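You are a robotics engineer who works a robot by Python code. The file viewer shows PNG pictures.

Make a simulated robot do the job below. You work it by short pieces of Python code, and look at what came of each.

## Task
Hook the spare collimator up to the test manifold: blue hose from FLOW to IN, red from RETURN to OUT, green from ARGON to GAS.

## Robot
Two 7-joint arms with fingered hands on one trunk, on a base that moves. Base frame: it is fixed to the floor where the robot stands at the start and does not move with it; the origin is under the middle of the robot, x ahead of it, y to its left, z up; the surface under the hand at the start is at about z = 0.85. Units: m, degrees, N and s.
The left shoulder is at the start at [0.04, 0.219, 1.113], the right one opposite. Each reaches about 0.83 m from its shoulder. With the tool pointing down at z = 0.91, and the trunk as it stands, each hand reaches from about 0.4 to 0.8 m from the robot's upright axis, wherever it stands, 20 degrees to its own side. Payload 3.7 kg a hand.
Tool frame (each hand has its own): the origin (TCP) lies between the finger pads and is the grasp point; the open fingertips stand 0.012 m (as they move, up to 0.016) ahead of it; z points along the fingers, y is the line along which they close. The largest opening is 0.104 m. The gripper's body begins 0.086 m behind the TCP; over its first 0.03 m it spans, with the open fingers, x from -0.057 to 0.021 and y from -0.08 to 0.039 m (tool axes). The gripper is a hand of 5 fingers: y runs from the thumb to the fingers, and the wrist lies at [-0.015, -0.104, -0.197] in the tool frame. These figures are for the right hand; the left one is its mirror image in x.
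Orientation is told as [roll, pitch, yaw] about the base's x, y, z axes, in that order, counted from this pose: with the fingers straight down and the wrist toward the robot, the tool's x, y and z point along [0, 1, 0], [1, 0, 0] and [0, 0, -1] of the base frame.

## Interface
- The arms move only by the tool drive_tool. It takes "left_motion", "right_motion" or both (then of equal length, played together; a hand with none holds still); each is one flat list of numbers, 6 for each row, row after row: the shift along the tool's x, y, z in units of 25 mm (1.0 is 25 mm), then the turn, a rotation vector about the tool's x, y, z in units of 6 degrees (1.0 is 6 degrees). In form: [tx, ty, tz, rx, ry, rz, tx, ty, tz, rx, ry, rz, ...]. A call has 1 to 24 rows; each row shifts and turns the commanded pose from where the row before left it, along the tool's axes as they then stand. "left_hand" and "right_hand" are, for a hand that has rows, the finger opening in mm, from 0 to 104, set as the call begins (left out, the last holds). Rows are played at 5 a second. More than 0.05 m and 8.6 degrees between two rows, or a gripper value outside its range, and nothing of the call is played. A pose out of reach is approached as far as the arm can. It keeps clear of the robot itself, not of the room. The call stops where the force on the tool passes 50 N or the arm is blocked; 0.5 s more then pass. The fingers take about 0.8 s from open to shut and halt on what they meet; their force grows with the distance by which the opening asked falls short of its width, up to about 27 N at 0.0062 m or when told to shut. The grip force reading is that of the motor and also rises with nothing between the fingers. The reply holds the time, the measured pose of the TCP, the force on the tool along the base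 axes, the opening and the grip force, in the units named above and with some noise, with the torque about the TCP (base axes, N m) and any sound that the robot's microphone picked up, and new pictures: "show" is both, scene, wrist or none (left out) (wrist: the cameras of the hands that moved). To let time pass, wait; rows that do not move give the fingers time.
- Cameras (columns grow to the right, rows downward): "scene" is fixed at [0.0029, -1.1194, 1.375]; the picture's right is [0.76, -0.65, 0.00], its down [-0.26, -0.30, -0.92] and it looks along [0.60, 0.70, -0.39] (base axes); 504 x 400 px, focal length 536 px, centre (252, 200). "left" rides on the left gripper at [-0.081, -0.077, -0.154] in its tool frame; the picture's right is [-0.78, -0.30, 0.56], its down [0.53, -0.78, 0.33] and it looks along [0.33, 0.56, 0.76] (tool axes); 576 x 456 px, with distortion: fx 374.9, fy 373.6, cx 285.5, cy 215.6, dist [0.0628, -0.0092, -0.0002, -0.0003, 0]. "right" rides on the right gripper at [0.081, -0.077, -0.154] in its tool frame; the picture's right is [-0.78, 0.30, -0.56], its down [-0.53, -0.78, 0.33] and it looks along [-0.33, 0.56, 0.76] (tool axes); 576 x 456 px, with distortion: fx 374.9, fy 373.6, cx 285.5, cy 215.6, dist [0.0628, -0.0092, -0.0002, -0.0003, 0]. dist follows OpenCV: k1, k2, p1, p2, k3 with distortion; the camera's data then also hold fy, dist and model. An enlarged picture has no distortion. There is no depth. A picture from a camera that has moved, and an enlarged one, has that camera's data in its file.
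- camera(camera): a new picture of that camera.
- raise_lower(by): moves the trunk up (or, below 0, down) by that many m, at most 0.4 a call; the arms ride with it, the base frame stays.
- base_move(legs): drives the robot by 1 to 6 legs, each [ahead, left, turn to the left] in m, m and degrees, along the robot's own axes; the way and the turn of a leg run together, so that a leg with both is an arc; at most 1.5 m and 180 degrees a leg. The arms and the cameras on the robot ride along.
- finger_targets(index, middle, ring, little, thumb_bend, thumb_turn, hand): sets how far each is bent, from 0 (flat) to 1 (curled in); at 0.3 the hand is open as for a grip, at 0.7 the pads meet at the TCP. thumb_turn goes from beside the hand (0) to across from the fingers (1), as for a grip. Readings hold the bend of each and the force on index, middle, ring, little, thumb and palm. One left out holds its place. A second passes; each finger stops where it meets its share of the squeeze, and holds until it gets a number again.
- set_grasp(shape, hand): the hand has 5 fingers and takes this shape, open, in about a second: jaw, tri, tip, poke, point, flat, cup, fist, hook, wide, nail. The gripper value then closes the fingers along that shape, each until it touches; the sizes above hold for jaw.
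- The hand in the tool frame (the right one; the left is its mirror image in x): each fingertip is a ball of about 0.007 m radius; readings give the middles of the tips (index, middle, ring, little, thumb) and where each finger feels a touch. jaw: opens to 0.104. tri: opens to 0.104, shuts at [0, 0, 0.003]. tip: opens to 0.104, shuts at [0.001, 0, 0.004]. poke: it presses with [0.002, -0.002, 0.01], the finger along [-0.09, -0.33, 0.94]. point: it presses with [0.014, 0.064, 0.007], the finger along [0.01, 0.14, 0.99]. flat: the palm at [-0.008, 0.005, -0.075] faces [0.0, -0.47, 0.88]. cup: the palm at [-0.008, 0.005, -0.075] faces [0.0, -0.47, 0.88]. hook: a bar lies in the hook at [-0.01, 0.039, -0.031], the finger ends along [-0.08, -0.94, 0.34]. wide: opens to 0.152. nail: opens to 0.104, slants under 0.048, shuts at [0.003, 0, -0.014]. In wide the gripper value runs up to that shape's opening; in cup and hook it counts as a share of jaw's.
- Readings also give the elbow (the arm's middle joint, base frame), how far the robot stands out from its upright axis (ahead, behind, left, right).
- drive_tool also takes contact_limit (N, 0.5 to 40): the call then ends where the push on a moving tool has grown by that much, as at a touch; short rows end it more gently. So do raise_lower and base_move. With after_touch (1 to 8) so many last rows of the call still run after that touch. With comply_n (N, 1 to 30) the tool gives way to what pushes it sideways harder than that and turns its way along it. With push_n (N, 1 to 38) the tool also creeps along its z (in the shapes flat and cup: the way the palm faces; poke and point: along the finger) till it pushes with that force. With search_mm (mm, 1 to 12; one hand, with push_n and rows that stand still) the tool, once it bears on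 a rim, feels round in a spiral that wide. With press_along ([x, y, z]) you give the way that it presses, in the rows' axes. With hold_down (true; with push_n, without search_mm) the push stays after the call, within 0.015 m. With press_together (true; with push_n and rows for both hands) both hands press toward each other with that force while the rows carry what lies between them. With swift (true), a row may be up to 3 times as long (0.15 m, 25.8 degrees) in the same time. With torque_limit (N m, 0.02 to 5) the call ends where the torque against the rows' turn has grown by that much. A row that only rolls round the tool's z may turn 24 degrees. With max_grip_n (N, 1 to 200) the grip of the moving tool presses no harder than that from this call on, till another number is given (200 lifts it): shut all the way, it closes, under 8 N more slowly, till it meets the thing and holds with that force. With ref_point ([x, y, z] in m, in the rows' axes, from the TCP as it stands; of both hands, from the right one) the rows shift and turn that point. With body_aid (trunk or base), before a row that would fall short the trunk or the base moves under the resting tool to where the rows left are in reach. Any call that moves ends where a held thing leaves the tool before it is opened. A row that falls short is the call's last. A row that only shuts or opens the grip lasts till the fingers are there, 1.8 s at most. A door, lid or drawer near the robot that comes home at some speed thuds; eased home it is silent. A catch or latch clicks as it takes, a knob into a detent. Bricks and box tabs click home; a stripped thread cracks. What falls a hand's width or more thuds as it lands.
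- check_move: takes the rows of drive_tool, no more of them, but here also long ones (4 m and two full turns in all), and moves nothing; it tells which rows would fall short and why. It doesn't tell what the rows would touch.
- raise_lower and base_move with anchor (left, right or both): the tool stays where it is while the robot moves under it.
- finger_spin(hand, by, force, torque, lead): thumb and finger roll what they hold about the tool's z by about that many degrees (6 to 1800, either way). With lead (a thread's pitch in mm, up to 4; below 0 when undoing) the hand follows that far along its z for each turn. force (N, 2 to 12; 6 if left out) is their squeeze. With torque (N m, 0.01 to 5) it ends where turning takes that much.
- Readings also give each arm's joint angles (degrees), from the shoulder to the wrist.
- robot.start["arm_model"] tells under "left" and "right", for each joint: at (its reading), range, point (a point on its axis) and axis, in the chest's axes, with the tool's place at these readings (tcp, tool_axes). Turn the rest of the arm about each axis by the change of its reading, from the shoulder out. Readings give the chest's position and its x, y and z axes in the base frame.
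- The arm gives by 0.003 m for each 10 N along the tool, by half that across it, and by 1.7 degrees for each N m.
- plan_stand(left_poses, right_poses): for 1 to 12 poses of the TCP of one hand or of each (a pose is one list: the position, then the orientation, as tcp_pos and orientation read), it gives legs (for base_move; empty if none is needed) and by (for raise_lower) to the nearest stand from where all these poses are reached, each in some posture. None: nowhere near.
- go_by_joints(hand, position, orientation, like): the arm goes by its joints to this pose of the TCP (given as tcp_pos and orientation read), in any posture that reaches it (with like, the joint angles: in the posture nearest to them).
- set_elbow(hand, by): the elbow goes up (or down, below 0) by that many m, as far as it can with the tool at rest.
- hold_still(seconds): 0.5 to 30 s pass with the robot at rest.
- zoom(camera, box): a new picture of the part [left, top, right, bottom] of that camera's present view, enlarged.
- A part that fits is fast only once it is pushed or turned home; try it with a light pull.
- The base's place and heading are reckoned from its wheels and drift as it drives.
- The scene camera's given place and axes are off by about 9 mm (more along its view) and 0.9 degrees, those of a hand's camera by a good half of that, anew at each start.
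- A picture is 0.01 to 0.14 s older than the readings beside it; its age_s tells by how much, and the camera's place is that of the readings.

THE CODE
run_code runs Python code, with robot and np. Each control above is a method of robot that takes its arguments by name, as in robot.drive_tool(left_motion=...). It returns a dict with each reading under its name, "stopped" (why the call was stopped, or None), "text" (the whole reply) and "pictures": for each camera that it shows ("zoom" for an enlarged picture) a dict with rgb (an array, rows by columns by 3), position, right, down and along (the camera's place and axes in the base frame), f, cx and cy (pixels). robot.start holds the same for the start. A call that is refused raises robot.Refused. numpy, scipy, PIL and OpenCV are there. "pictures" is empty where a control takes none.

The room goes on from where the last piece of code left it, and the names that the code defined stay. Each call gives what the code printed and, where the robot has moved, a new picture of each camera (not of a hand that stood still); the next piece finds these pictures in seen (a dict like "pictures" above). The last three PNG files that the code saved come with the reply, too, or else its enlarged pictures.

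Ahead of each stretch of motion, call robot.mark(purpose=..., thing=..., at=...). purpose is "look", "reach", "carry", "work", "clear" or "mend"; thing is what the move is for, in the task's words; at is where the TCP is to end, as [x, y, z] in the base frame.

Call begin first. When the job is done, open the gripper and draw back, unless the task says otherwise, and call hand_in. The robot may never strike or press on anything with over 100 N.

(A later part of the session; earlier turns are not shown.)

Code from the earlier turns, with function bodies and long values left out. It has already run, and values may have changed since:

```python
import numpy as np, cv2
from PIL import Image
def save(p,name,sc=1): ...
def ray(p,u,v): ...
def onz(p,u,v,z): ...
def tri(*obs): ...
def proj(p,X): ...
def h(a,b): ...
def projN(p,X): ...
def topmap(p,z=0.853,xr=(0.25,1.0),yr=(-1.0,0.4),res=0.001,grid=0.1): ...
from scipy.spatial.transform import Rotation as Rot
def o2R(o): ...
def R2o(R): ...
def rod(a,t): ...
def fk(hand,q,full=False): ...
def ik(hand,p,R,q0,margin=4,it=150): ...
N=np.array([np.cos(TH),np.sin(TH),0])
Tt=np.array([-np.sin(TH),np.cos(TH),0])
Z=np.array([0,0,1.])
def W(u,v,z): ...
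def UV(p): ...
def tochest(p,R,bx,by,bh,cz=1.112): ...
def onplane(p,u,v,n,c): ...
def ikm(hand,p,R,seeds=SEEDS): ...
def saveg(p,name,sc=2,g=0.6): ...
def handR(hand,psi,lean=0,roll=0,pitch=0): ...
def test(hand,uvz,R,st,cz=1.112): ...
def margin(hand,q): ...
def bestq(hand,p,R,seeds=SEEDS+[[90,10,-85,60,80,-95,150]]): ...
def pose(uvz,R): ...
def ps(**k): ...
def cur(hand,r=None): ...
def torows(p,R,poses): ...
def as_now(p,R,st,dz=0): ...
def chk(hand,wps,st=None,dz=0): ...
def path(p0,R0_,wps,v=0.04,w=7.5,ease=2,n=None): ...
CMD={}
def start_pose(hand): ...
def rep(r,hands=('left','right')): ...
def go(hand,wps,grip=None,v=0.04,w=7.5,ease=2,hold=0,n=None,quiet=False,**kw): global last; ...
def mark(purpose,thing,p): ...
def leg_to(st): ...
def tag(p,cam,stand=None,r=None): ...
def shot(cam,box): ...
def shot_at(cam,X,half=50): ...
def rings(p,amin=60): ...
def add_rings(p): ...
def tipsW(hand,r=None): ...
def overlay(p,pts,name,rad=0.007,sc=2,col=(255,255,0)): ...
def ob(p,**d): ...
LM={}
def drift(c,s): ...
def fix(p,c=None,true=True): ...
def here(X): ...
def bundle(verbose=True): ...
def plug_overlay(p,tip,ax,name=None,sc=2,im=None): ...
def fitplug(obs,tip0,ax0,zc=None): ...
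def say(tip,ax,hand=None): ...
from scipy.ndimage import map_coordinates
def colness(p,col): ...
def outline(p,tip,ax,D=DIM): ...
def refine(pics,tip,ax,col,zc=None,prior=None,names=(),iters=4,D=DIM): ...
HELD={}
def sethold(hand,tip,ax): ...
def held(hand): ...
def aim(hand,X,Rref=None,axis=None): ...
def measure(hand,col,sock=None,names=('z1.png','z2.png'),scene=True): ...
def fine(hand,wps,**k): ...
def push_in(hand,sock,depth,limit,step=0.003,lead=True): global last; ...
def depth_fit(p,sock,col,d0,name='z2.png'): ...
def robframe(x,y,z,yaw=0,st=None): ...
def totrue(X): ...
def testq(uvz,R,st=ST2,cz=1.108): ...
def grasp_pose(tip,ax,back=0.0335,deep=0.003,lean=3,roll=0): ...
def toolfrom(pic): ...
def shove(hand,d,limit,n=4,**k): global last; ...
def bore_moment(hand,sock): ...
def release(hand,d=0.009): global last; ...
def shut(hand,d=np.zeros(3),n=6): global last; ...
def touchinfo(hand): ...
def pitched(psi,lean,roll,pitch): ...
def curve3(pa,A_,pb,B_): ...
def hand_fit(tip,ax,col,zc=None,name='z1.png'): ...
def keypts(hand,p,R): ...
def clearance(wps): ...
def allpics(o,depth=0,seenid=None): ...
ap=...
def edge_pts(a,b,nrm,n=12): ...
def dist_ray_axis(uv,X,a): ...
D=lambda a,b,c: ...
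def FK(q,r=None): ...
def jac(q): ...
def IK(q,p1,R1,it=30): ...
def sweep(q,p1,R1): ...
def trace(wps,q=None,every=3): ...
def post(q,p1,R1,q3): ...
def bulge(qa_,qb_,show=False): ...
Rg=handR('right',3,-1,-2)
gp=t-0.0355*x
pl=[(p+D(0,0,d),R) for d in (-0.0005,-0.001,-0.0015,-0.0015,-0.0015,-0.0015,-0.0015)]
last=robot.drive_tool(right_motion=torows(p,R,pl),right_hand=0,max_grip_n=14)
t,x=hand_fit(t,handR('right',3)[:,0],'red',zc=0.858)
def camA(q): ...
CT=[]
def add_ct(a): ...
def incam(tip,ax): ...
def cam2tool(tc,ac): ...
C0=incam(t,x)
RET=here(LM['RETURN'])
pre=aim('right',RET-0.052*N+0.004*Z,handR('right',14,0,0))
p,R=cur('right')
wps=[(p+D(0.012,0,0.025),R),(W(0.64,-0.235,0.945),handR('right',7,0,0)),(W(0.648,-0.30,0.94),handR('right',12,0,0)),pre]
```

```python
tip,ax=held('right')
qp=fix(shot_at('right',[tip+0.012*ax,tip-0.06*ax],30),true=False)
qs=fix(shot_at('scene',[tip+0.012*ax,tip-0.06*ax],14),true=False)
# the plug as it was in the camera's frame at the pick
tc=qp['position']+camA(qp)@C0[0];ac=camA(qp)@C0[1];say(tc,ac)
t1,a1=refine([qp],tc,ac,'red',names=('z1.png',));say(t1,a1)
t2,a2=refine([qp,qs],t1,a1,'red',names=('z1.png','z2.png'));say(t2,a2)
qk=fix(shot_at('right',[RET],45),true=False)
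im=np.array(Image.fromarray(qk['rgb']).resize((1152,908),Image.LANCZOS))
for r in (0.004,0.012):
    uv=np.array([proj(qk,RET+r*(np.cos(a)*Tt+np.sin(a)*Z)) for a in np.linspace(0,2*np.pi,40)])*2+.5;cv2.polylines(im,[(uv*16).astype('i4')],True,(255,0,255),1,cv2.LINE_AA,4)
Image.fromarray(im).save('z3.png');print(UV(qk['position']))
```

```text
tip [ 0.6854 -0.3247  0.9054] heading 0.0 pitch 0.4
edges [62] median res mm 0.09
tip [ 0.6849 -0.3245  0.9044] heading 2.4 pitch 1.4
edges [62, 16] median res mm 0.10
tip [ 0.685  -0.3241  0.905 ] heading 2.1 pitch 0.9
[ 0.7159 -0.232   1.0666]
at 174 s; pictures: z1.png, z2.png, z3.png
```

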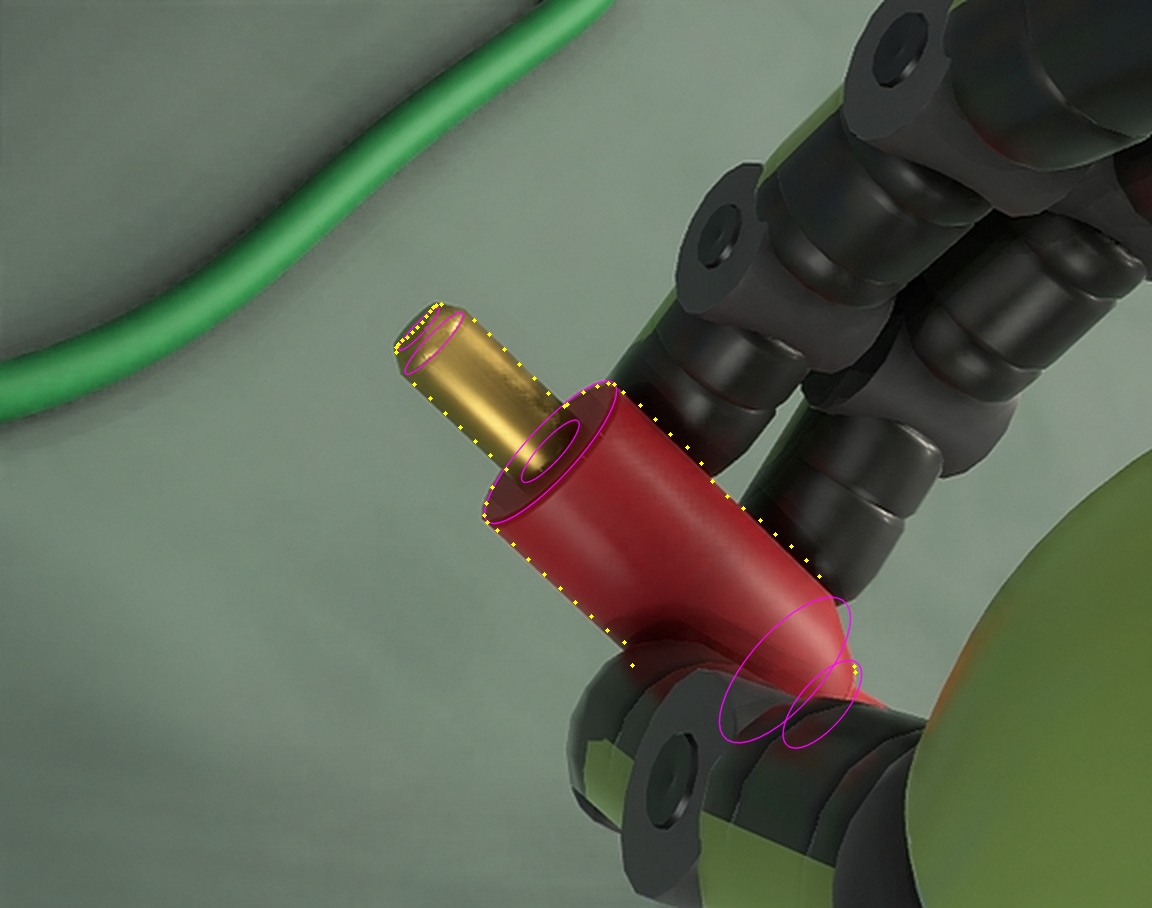

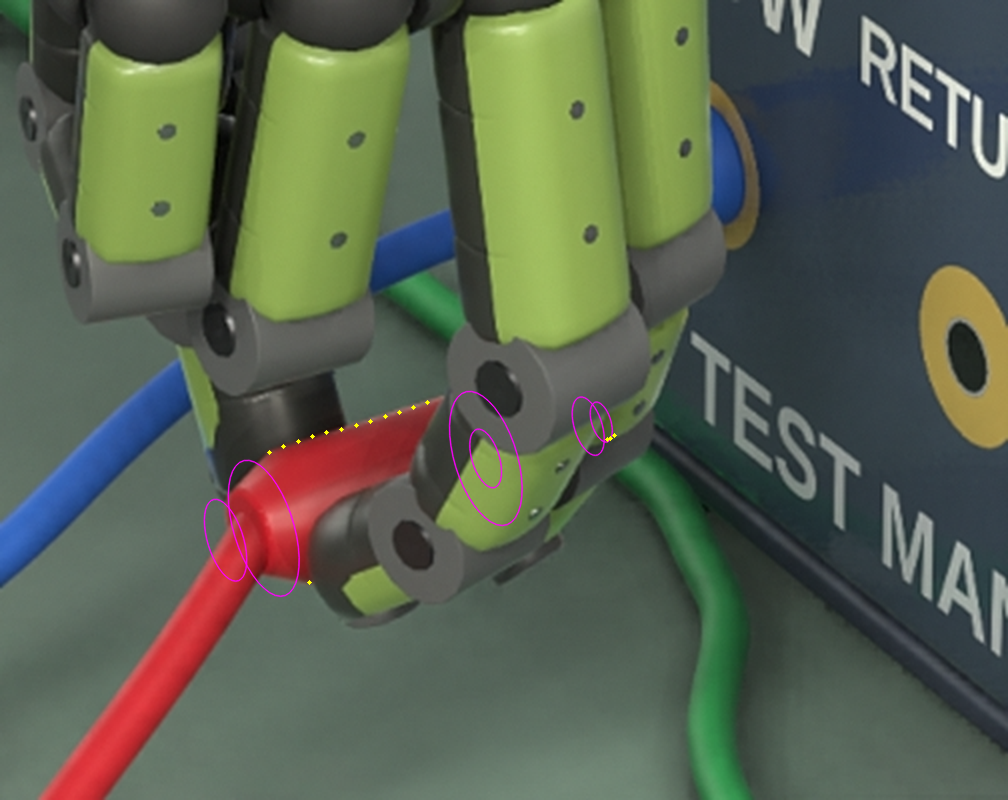

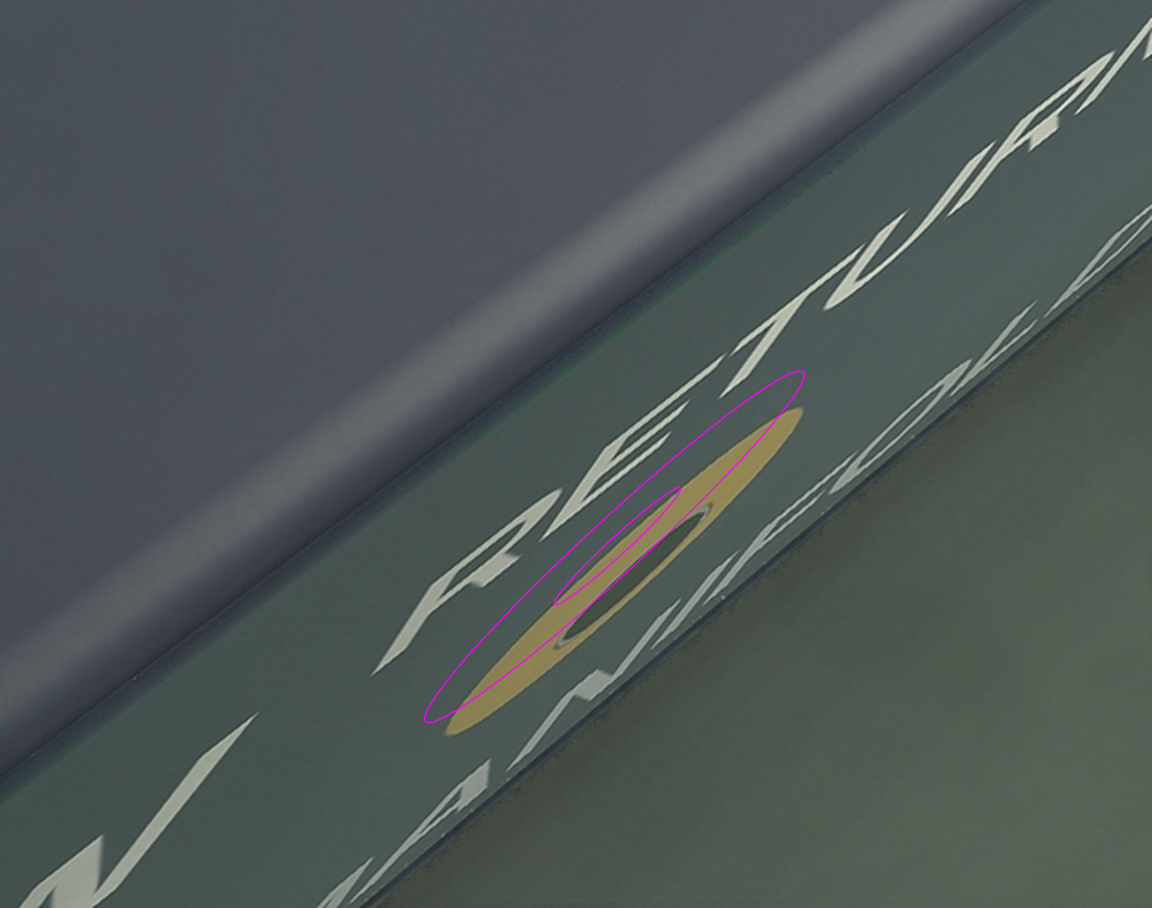

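```python
Sx,e=tri((qk,*h(634,577)),(qs,*h(967,358)));print(UV(Sx),e,UV(onz(qk,*h(634,577),0.9007)))
Sv=UV(onz(qk,*h(634,577),Sx[2]));Sx=W(*Sv)
sethold('right',t2,a2);print(HELD['right'],(UV(t2-Sx)*1000).round(1))
print('measured - commanded',(UV(cur('right')[0]-CMD['right'][0])*1000).round(1))
mark('work','red hose plug into RETURN',aim('right',Sx+0.008*N)[0])
fine('right',[aim('right',Sx-0.012*N)],v=0.015,ease=1)
print('tip - socket',(UV(held('right')[0]-Sx)*1000).round(1))
qp2=fix(shot_at('right',[held('right')[0]+0.012*N,held('right')[0]-0.06*N],30),true=False)
tcam=(camA(qp).T@(t2-qp['position']),camA(qp).T@a2)
tc=qp2['position']+camA(qp2)@tcam[0];ac=camA(qp2)@tcam[1];say(tc,ac);print('by camera pose',(UV(tc-Sx)*1000).round(1));plug_overlay(qp2,tc,ac,'z1.png')
qs2=fix(shot_at('scene',[tc+0.02*N,tc-0.06*N],14),true=False);plug_overlay(qs2,tc,ac,'z2.png')
```

```text
[ 0.7345 -0.3246  0.9003] [0.0005990294081250362, 0.0005990294081248768] [ 0.7339 -0.3241  0.9007]
(array([0.0318, 0.0033, 0.0021]), array([ 0.9789,  0.2029, -0.023 ])) [-48.9   0.2   4.6]
measured - commanded [ 2.2 -0.9 -2.9]
t 175.6 stopped None
right uvz [ 0.6901 -0.325   0.9055] ori [-1.4, 0.1, -90.3] F(uvz) [-0.3 -0.6 -1. ] grip 0.0103 14.2 
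   q [112.5, 30.0, -125.0, 91.8, 82.6, -92.7, 132.1] elbow [ 0.4633 -0.4275  1.2069] ff [5.4, 7.8, 0.0, 0.1, 13.1, 0.0]
   right_touch [[0.0094, 0.0082, 0.0025], [-0.0076, 0.0041, 0.0041], None, None, [-0.0006, -0.0111, 0.0021]]
   right joints allow a turn about the tool's z of [70.0, -260.0]
   rows 4 err mm [-0.1  2.5  2.3] deg [-0.   0.1 -0. ]
tip - socket [-12.1   2.5   2.3]
tip [ 0.724  -0.3254  0.901 ] heading 0.2 pitch -0.2
by camera pose [-10.   -1.    0.6]
at 176 s; pictures: scene, right, z1.png, z2.png
```

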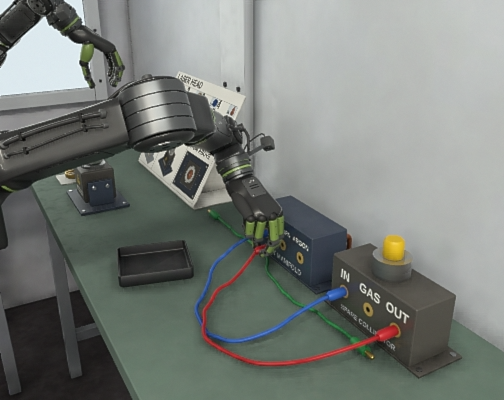

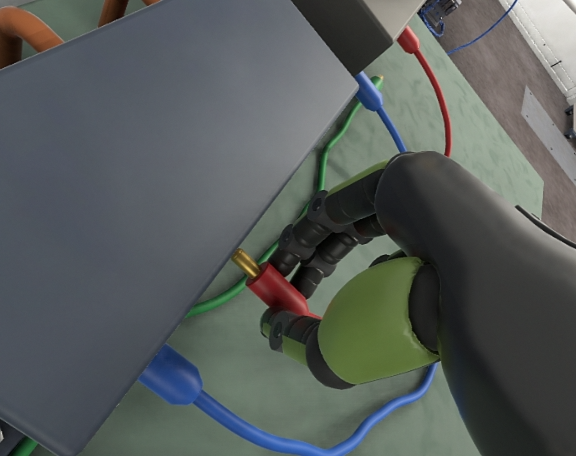

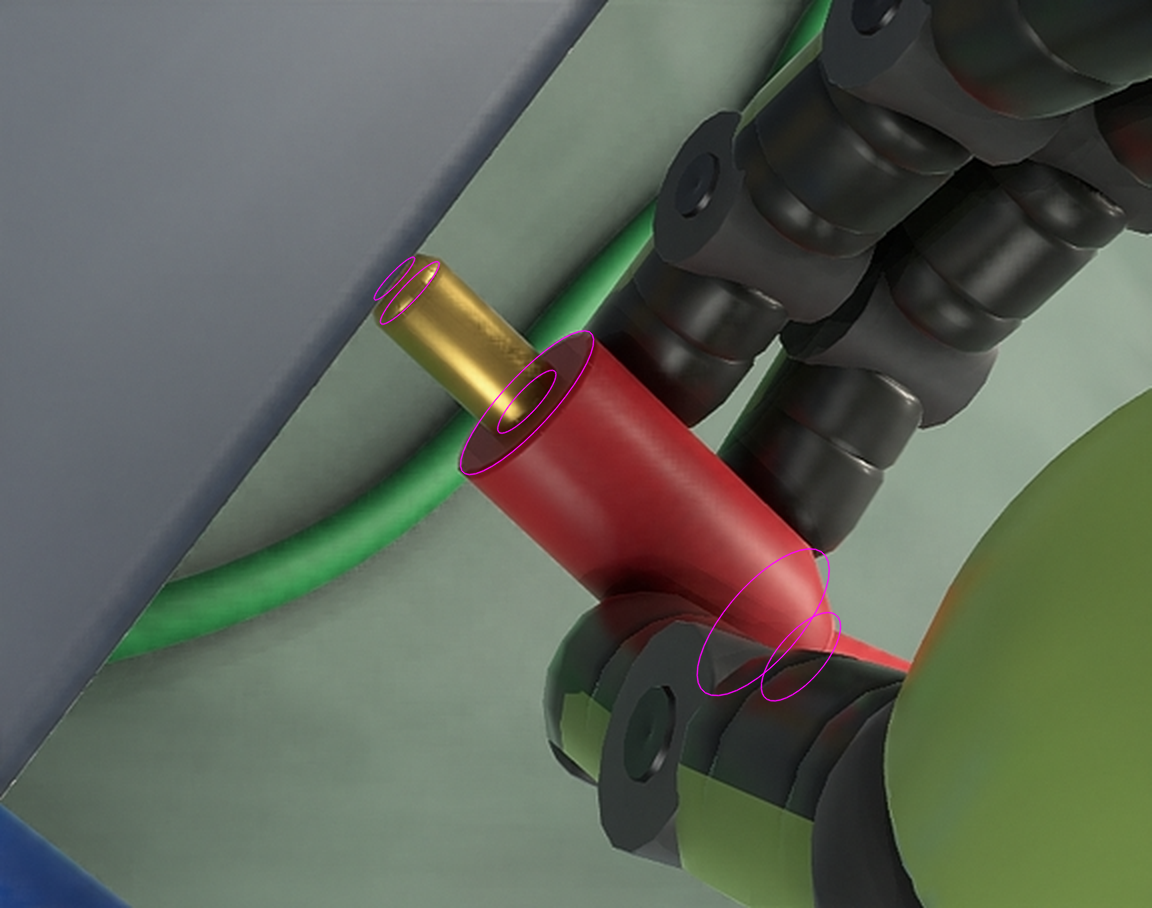

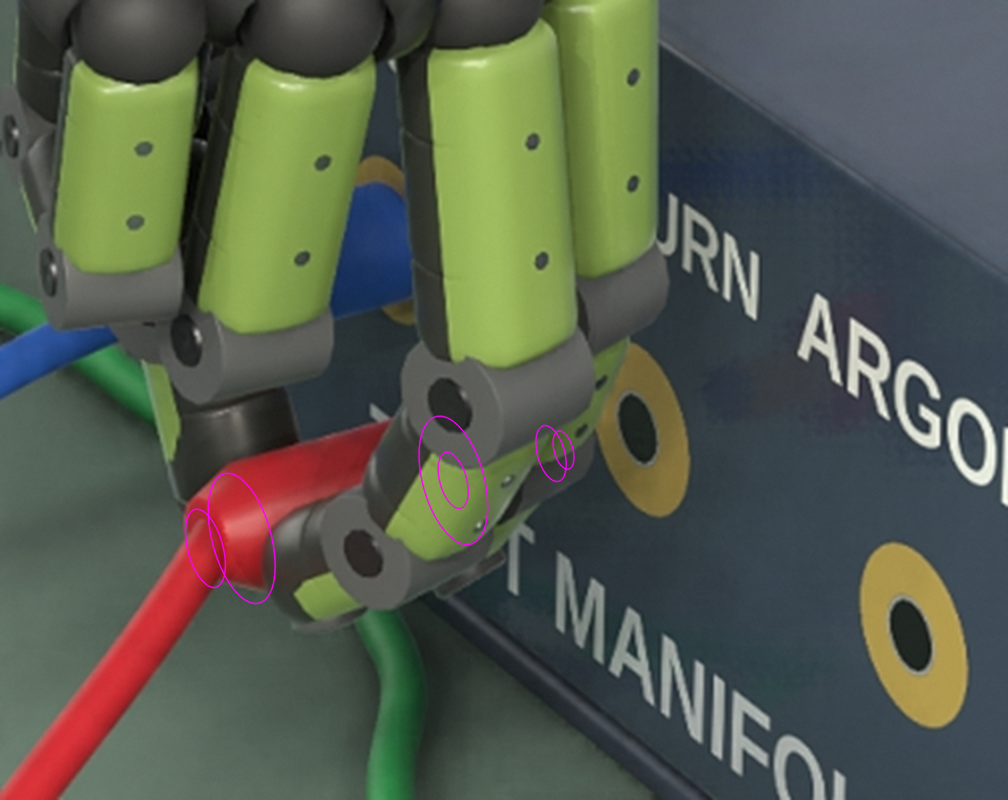

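```python
def axis_v(q,X,col,s0,s1,zc,name=None):
    """v of a plug's body (axis along N at height zc) from its two silhouette edges"""
    c=colness(q,col);v=UV(X)[1];im=None
    for it in range(3):
        offs={1:[],-1:[]};pts=[]
        for s in np.linspace(s0,s1,12):
            C_=W(UV(X)[0]-s,v,zc);d=q['position']-C_;d-=N*(d@N);L=np.linalg.norm(d);d/=L;e=np.cross(N,d)
            for sg in (1,-1):
                t=np.linspace(0.0055,0.0105,51);uv=np.array([proj(q,C_+sg*e*a) for a in t])
                f=map_coordinates(c,uv[:,::-1].T,order=1,cval=-1);hi,lo=f[:6].mean(),f[-6:].mean()
                if hi-lo<0.3 or f.min()<-0.5:continue
                i=np.argmax(f<(hi+lo)/2);offs[sg].append(t[i]);pts.append(uv[i])
        m=(np.median(offs[1])-np.median(offs[-1]))/2;v+=m/(e@Tt)
    if name:
        im=q['rgb'].copy()
        for u in pts:cv2.circle(im,(int(round(u[0])),int(round(u[1]))),1,(255,255,0),-1)
        Image.fromarray(im).save(name)
    print('edges',len(offs[1]),len(offs[-1]),'radius %.4f'%((np.median(offs[1])+np.median(offs[-1]))/2),'v %.4f'%v);return v
FLOW=here(LM['FLOW']);print(UV(FLOW))
qb=fix(shot_at('right',[FLOW,FLOW-0.04*N],30),true=False)
vb=axis_v(qb,FLOW,'blue',0.016,0.026,0.9003,'z1.png');print('RETURN v in this picture %.4f'%(vb-0.060),'plug tip v %.4f'%UV(tc)[1])
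def scene_shift(qa_,qb_,Xa,Xb,half=45):
    """how far the thing near Xa (picture a) lies from Xb (picture b), mm along the picture's right and down"""
    ua=proj(qa_,Xa);k=qb_['f']/qa_['f']*((Xa-qa_['position'])@qa_['along'])/((Xb-qb_['position'])@qb_['along'])
    ub=proj(qb_,Xb);M=np.array([[k,0,ub[0]-k*ua[0]],[0,k,ub[1]-k*ua[1]]]);A=cv2.warpAffine(qa_['rgb'],M,qb_['rgb'].shape[1::-1])
    x,y=ub.round().astype(int);T=A[y-half:y+half,x-half:x+half];r=cv2.matchTemplate(qb_['rgb'],T,cv2.TM_CCOEFF_NORMED);j,i=np.unravel_index(r.argmax(),r.shape)
    ppm=qb_['f']/((Xb-qb_['position'])@qb_['along']);return np.array([i+half-x,j+half-y])/ppm*1000,r.max()
sh=scene_shift(qs,qs2,t2-0.03*a2,tc-0.03*ac);print(sh)
print('scene right',UV(qs['right']),'down',UV(qs['down']))
ra=lambda d:(proj(qs2,tc+d)-proj(qs2,tc))/(qs2['f']/((tc-qs2['position'])@qs2['along']))*1000
Jm=np.array([ra(0.001*e) for e in (N,Tt,Z)]).T;print(Jm)
dv=((UV(Sx)[1])-(vb-0.060))*1000
d_=np.linalg.solve(Jm[:,[0,2]],sh[0]-Jm[:,1]*dv);corr=np.array([d_[0],dv,d_[1]]);print('correction',corr.round(1),'tip - socket',(UV(tc-Sx)*1000+corr).round(1))
```

```text
[ 0.7356 -0.2647  0.9007]
edges 12 12 radius 0.0079 v -0.2656
RETURN v in this picture -0.3256 plug tip v -0.3254
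(array([-2.4126, -0.4825]), np.float32(0.939924))
scene right [ 0.8711 -0.4911 -0.0044] down [-0.1953 -0.3382 -0.9206]
[[ 0.8491 -0.5293  0.0144]
 [-0.234  -0.407  -0.8873]]
correction [-2.   1.3  0.5] tip - socket [-12.    0.3   1.1]
at 176 s; pictures: z1.png
```

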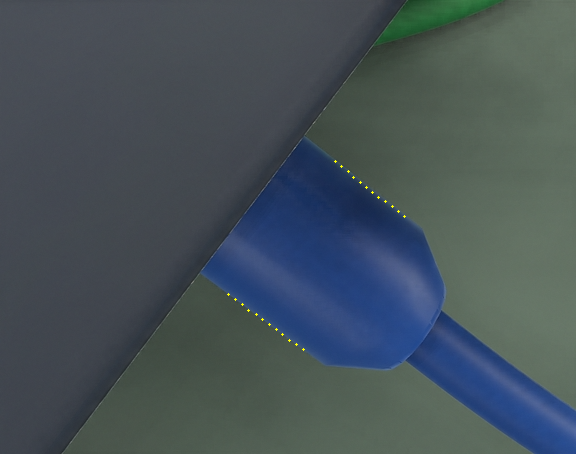

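```python
p,R=cur('right')
pl=[(p+D(d,-0.0002,-0.0009),R) for d in (0.005,0.010,0.014,0.018,0.022)]
last=robot.drive_tool(right_motion=torows(p,R,pl),contact_limit=5);CMD.pop('right',None);rep(last,('right',))
print((UV(cur('right')[0]-p)*1000).round(1),last['right_fingertips']);bore_moment('right','RETURN')
qs3=fix(shot_at('scene',[tc+0.03*N,tc-0.05*N],14),true=False);save(qs3,'z2.png',2)
print(scene_shift(qs2,qs3,tc-0.03*ac,tc-0.03*ac+0.02*N))
```

```text
t 177.4 stopped stopped in row 5 (right hand): the force on the tool changed by as much as was asked; the commanded pose now lies on the row's line, as far along as the tool got
right uvz [ 0.7078 -0.3272  0.9039] ori [-1.4, 0.1, -90.3] F(uvz) [-2.6 -1.4 -0.4] grip 0.0097 14.1 
   q [111.8, 27.8, -125.9, 86.7, 83.3, -91.1, 129.3] elbow [ 0.475  -0.4095  1.2064] ff [6.0, 8.3, 0.0, 0.1, 13.3, 0.0]
   right_touch [[0.0092, 0.0069, 0.0029], [-0.0088, 0.0034, 0.0043], None, None, [-0.0024, -0.0107, 0.0031]]
   right joints allow a turn about the tool's z of [80.0, -220.0]
   stopped in row 5 (right hand) the force on the tool changed by as much as was asked; the commanded pose now lies on the row's line, as far along as the tool got
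[17.7 -2.2 -1.6] [[0.0081, 0.0122, 0.0034], [-0.0085, 0.0086, 0.0047], [-0.0254, -0.0044, -0.0661], [-0.0367, -0.0063, -0.0706], [-0.0013, -0.016, 0.0032]]
F [-2.6 -1.4 -0.4] moment at bore [-0.002 -0.033  0.028]
(array([-0.4868,  2.434 ]), np.float32(0.9714693))
at 177 s; pictures: scene, right, z2.png
```

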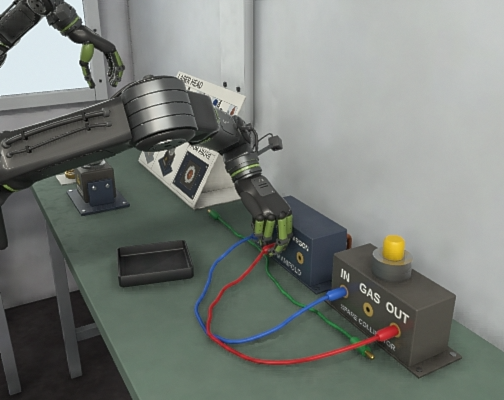

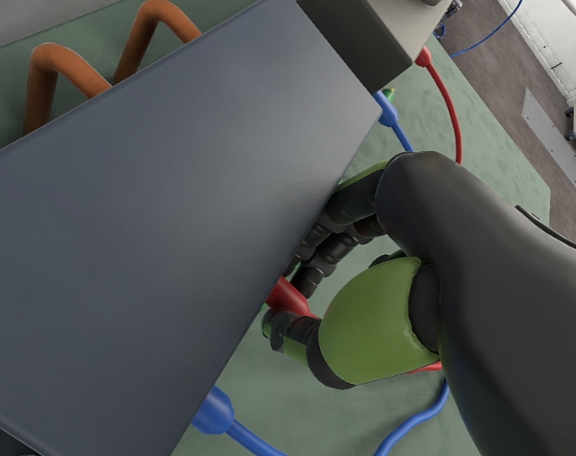

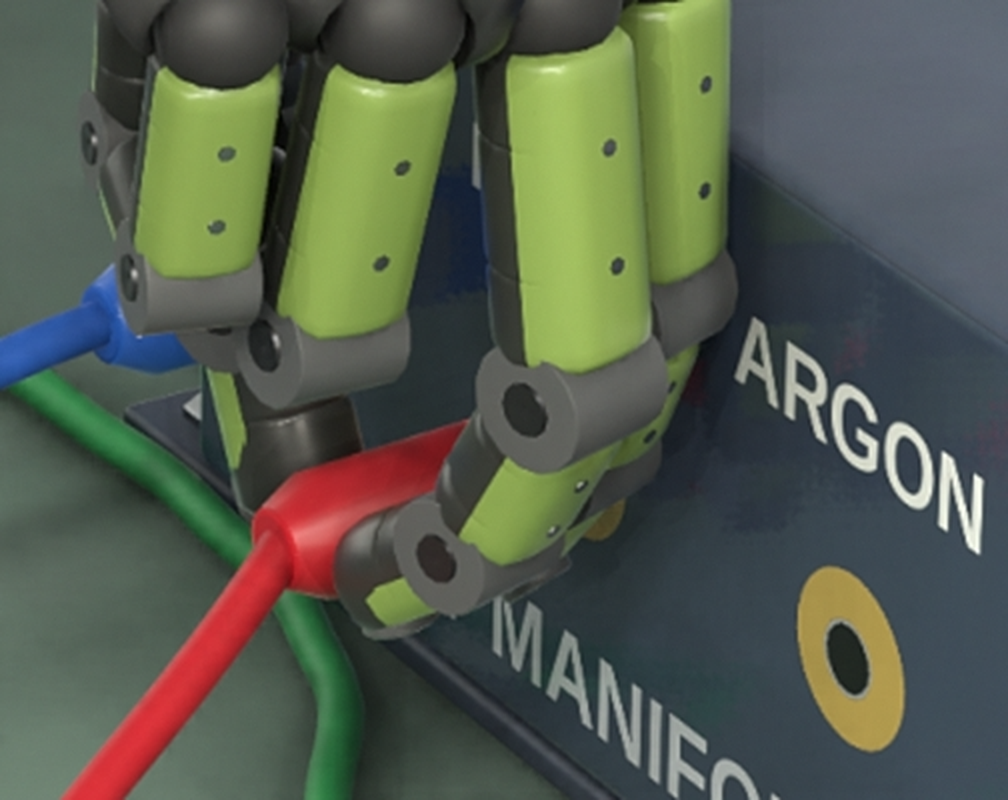

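```python
p,R=cur('right');R1=handR('right',0,2,0)
mark('reach','red hose plug at RETURN, grip for the push',p+D(-0.010,0.002,-0.003))
pl=[(p,R)]+path(p,R,[(p+D(-0.010,0.002,-0.003),R1)],n=3,ease=1)
last=robot.drive_tool(right_motion=torows(p,R,pl),right_hand=30);CMD.pop('right',None);rep(last,('right',))
zs=fix(shot_at('scene',[Sx+0.01*N,Sx-0.06*N],14),true=False);plug_overlay(zs,Sx+0.007*N,N,'z2.png')
q=fix(shot_at('right',[Sx,Sx-0.06*N],30),true=False);plug_overlay(q,Sx+0.007*N,N,'z1.png')
```

```text
t 179.3 stopped None
right uvz [ 0.6985 -0.3235  0.9001] ori [1.9, 0.1, -101.8] F(uvz) [-1.2 -0.3 -0.4] grip 0.0303 0.0 
   q [110.7, 27.2, -124.7, 86.3, 86.0, -94.8, 141.6] elbow [ 0.4752 -0.407   1.2024] ff [0.1, 0.1, 0.0, 0.1, 0.0, 0.0]
   right joints allow a turn about the tool's z of [60.0, -110.0]
at 179 s; pictures: scene, right, z2.png, z1.png
```

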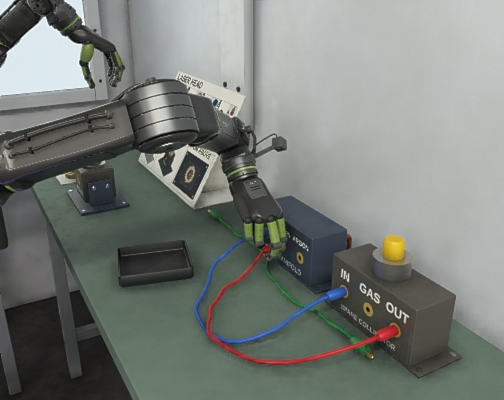

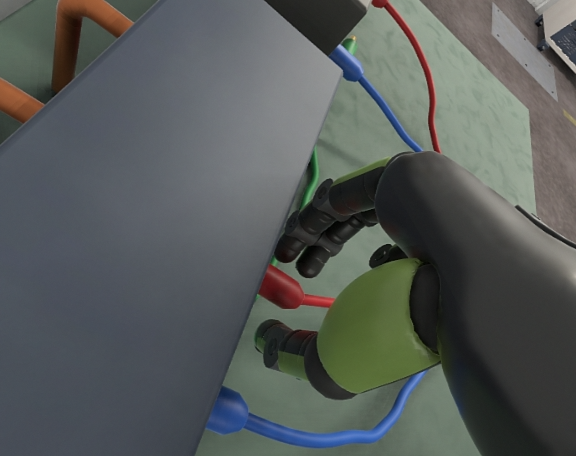

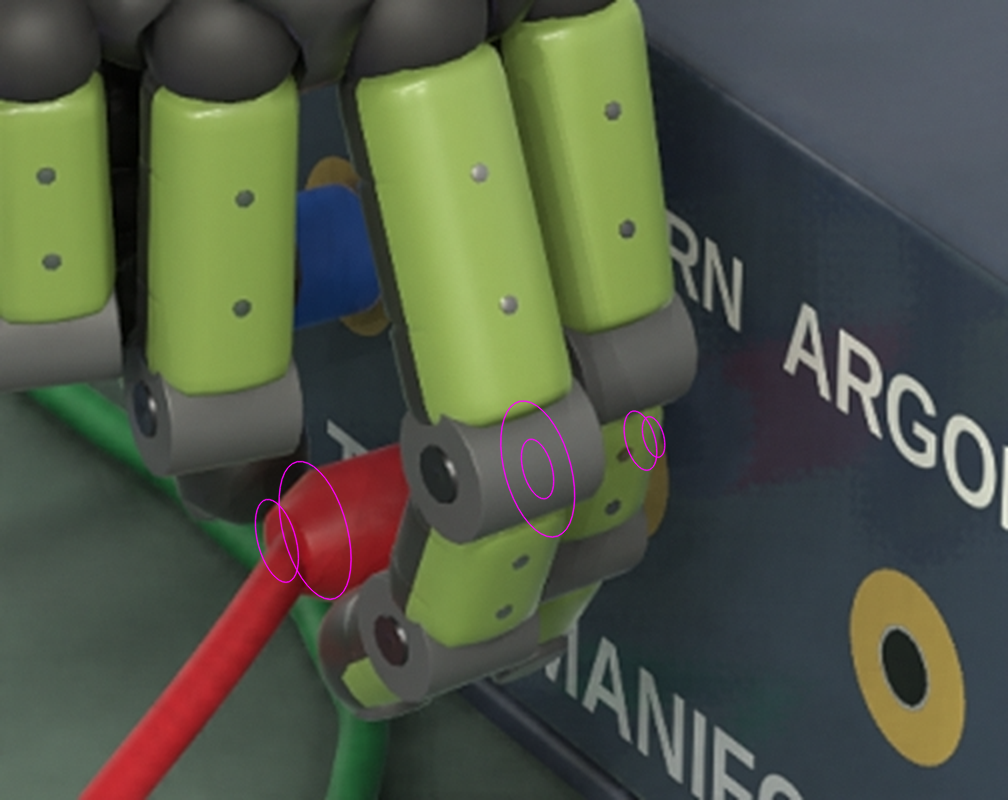

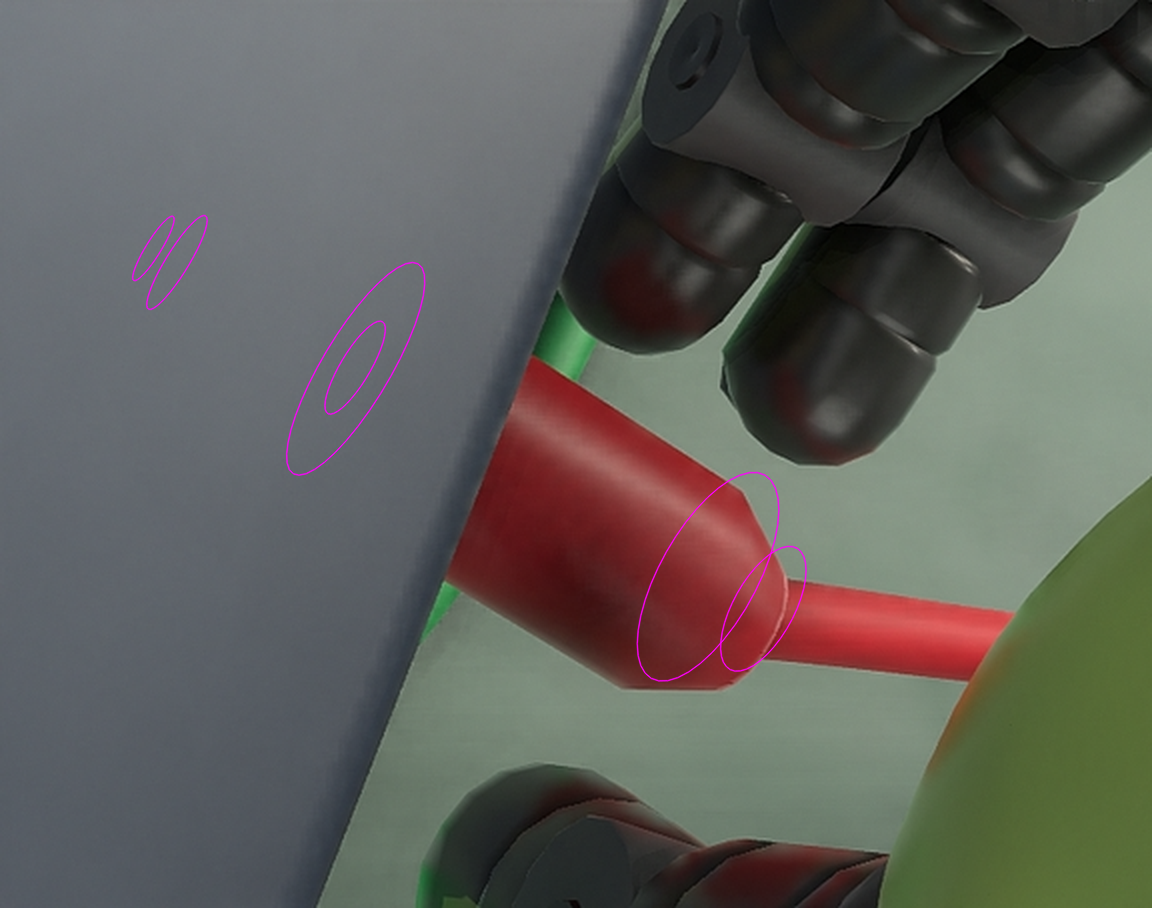

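```python
last=robot.drive_tool(right_motion=[0]*6*7,right_hand=0,max_grip_n=24);CMD.pop('right',None);rep(last,('right',))
print(last['right_fingertips']);bore_moment('right','RETURN')
```

```text
t 181.6 stopped None
right uvz [ 0.7002 -0.3251  0.9013] ori [1.9, 0.1, -101.9] F(uvz) [ 0.7 -0.9  0.2] grip 0.0072 23.7 
   q [110.7, 27.2, -124.8, 86.2, 86.0, -94.8, 141.5] elbow [ 0.4752 -0.407   1.2024] ff [13.6, 0.6, 0.0, 0.0, 21.7, 0.0]
   left_mean force [-0.06, 0.08, -0.03]
   right_mean force [-0.01, -0.8, 0.29]
   right_touch [[0.009, 0.0092, 0.0048], [-0.008, 0.0048, 0.0017], None, None, [-0.0015, -0.0057, 0.0033]]
   right joints allow a turn about the tool's z of [60.0, -110.0]
[[0.0089, 0.0131, 0.0047], [-0.0132, 0.0049, 0.0024], [-0.0249, -0.0057, -0.0643], [-0.0359, -0.0076, -0.0687], [-0.001, -0.0108, 0.0019]]
F [ 0.2 -0.8  0.3] moment at bore [-0.013 -0.022 -0.068]
at 182 s; pictures: scene, right
```

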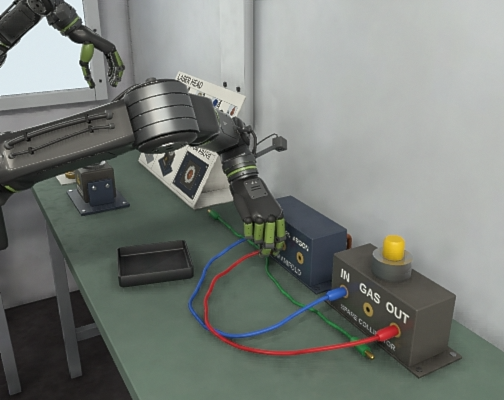

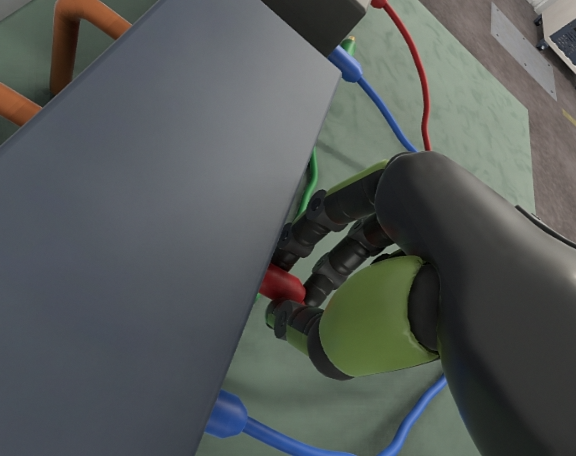

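```python
p,R=cur('right')
mark('work','red hose plug into RETURN',p+0.012*N)
pl=[(p+D(d,0.001,0.0005),R) for d in (0.003,0.006,0.009,0.012,0.015,0.018)]
last=robot.drive_tool(right_motion=torows(p,R,pl),max_grip_n=18,contact_limit=20);CMD.pop('right',None);rep(last,('right',))
print(last['right_fingertips']);bore_moment('right','RETURN')
zs=fix(shot_at('scene',[Sx+0.01*N,Sx-0.06*N],14),true=False);plug_overlay(zs,Sx+0.016*N,N,'z2.png')
```

```text
t 183.5 stopped stopped in row 6 (right hand): the force on the tool changed by as much as was asked; the commanded pose now lies on the row's line, as far along as the tool got
right uvz [ 0.7021 -0.3233  0.9001] ori [1.3, 0.0, -102.7] F(uvz) [-8.3 -0.8  1.6] grip 0.0061 18.4 
   q [109.7, 26.1, -124.1, 83.8, 86.3, -95.7, 140.6] elbow [ 0.4779 -0.4038  1.2029] ff [11.9, 15.4, 0.0, 0.1, 18.0, 0.0]
   right_touch [[0.0086, 0.0096, 0.0038], [-0.0053, 0.0075, 0.0027], None, None, [0.0011, -0.0053, 0.0028]]
   right joints allow a turn about the tool's z of [60.0, -110.0]
   stopped in row 6 (right hand) the force on the tool changed by as much as was asked; the commanded pose now lies on the row's line, as far along as the tool got
[[0.009, 0.0136, 0.0055], [-0.0094, 0.0066, 0.0042], [-0.0249, -0.0037, -0.0659], [-0.0365, -0.0065, -0.0695], [0.0007, -0.0108, 0.0016]]
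F [-8.3 -0.8  1.6] moment at bore [-0.008  0.064 -0.046]
at 183 s; pictures: scene, right, z2.png
```

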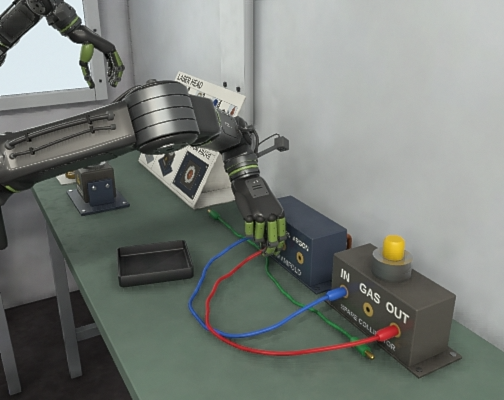

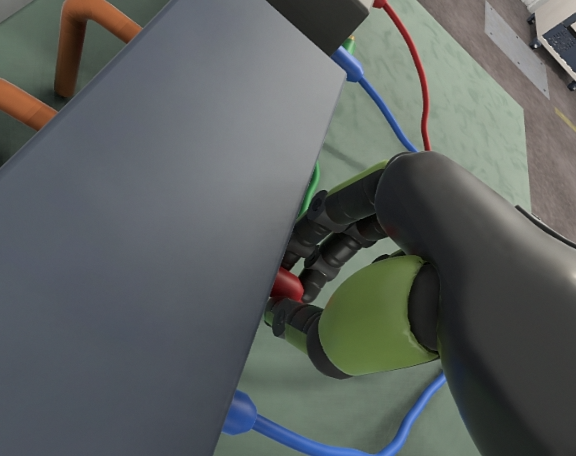

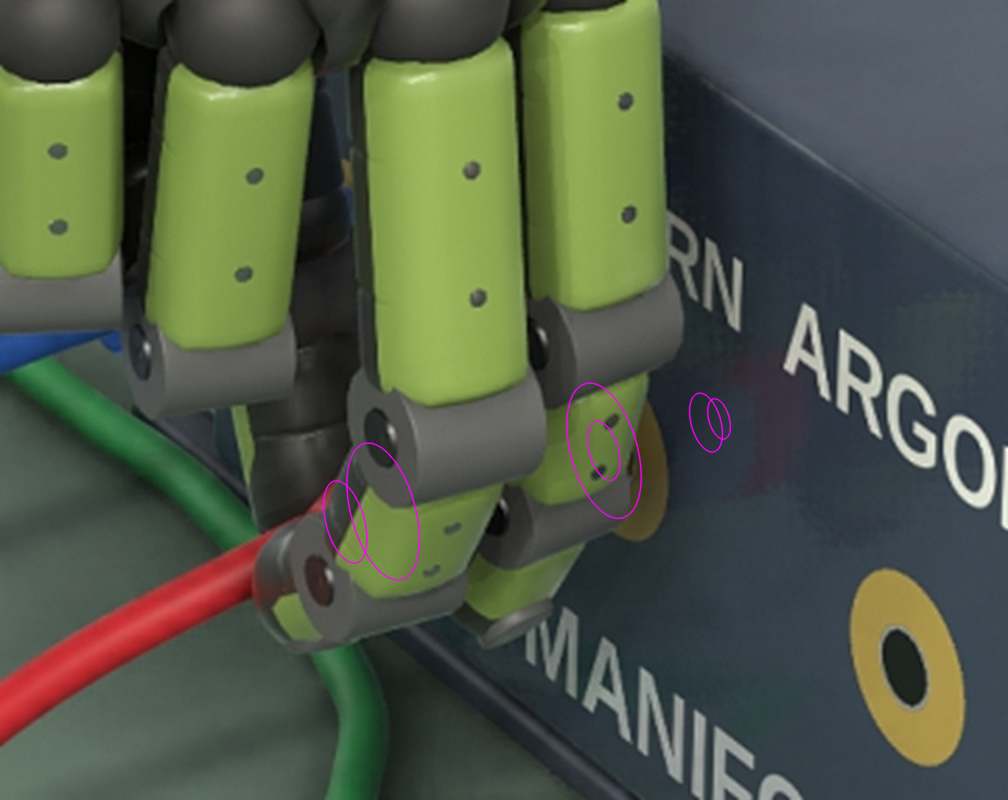

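```python
q=fix(shot_at('right',[Sx-0.01*N,Sx-0.05*N,FLOW-0.04*N],25),true=False)
im=plug_overlay(q,Sx+0.016*N,N);plug_overlay(q,Sx+0.016*N+0.06*Tt,N,'z1.png',im=im)
print(last['text'][:900])
```

```text
time_s: 183.5
left_tcp_pos: [0.5919, 0.1034, 1.1393]
left_orientation: [0.2, 0.3, -14.5]
left_wrist_force: [-0.3, -0.3, -0.4]
left_wrist_torque: [0.03, -0.02, -0.05]
left_grip_width: 0.0375
left_gripper_force: 0.0
left_shape: jaw
left_bend: [0.56, 0.56, 0.56, 0.56, 0.56, 1.0]
left_finger forces: [0.0, 0.0, 0.1, 0.0, 0.0, 0.1]
left_fingertips: [[-0.0052, 0.0253, 0.0036], [0.011, 0.026, 0.0041], [0.0269, 0.0256, 0.0003], [0.0433, 0.0286, -0.0113], [-0.0002, -0.0261, 0.0034]]
left_joint angles: [133.8, 71.2, -89.1, 121.7, 96.0, -95.2, 50.5]
left_elbow: [0.4121, 0.382, 1.1959]
right_tcp_pos: [0.6195, -0.4622, 0.9001]
right_orientation: [1.3, 0.0, -102.7]
right_wrist_force: [-8.3, 0.9, 1.6]
right_wrist_torque: [-0.01, 0.0, -0.09]
right_grip_width: 0.0061
right_gripper_force: 18.4
right_shape: tri
right_bend: [0.64, 0.7, 1.0, 1.0, 0.67, 1.0]
right_finger forces: [11.9, 15.4, 0.0, 0.1, 18.0, 0.
at 183 s; pictures: z1.png
```

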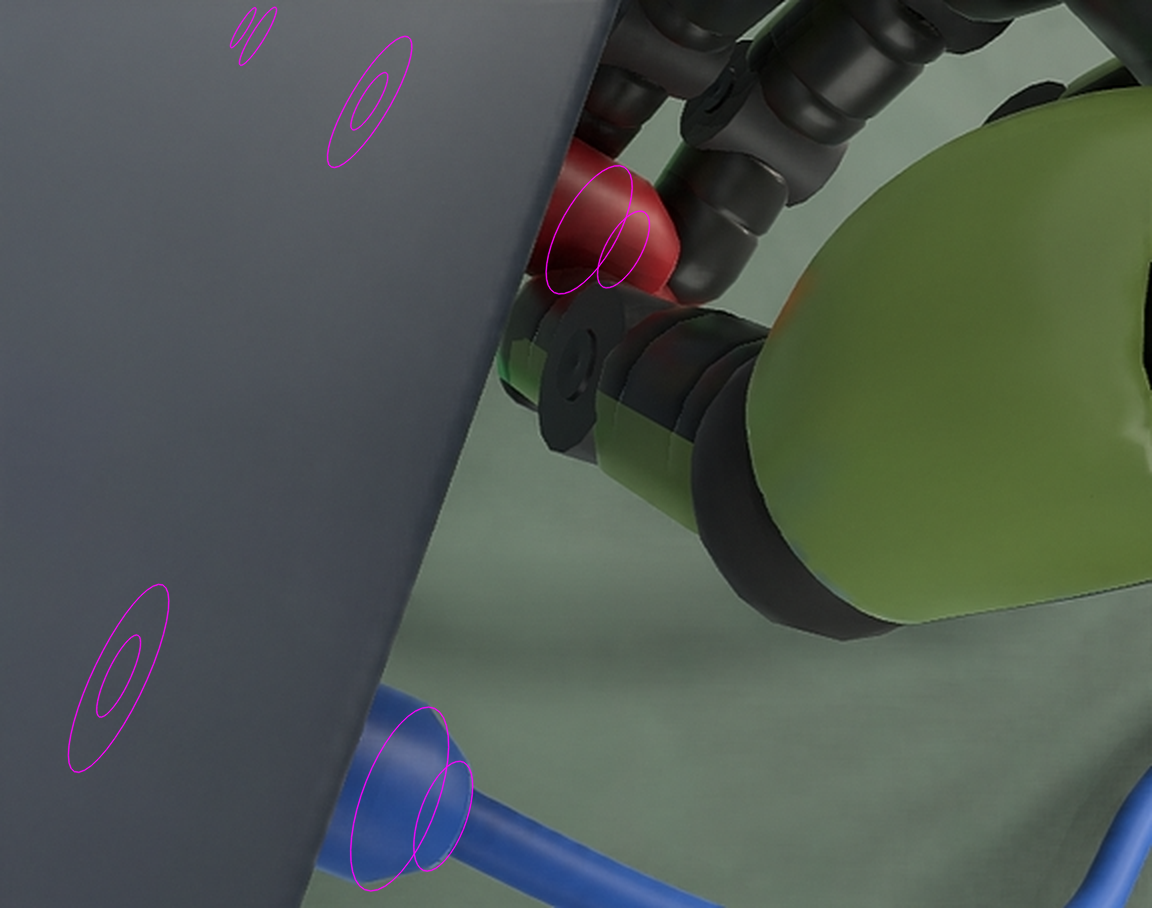

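```python
p,R=cur('right')
pl=[(p+D(a,b,c),R) for a,b,c in ((0.002,0.0008,0.001),(0.005,0.0012,0.0015),(0.008,0.0012,0.0018),(0.011,0.0012,0.002),(0.014,0.0012,0.002))]
last=robot.drive_tool(right_motion=torows(p,R,pl),contact_limit=21);CMD.pop('right',None);rep(last,('right',))
print(last['right_fingertips']);bore_moment('right','RETURN')
q=fix(shot_at('right',[Sx-0.01*N,Sx-0.05*N,FLOW-0.04*N],25),true=False)
im=plug_overlay(q,Sx+0.016*N,N);plug_overlay(q,Sx+0.016*N+0.06*Tt,N,'z1.png',im=im);None
```

```text
t 184.8 stopped None
right uvz [ 0.7087 -0.322   0.9029] ori [1.0, -0.1, -102.7] F(uvz) [-19.1  -2.3  -1.6] grip 0.0062 18.1 
   q [109.0, 25.0, -123.8, 80.9, 86.4, -95.8, 138.7] elbow [ 0.48   -0.397   1.1984] ff [11.8, 22.1, 0.0, 0.0, 17.2, 0.0]
   right_touch [[0.0082, 0.0094, 0.0036], [-0.0069, 0.008, 0.003], None, None, [-0.0005, -0.0059, 0.0026]]
   right joints allow a turn about the tool's z of [70.0, -110.0]
   heard snap
[[0.009, 0.0136, 0.0055], [-0.0103, 0.0072, 0.0027], [-0.0249, -0.0037, -0.0659], [-0.0365, -0.0065, -0.0695], [-0.0001, -0.0104, 0.0019]]
F [-19.1  -2.3  -1.6] moment at bore [ 0.011  0.001 -0.043]
at 185 s; pictures: scene, right, z1.png
```

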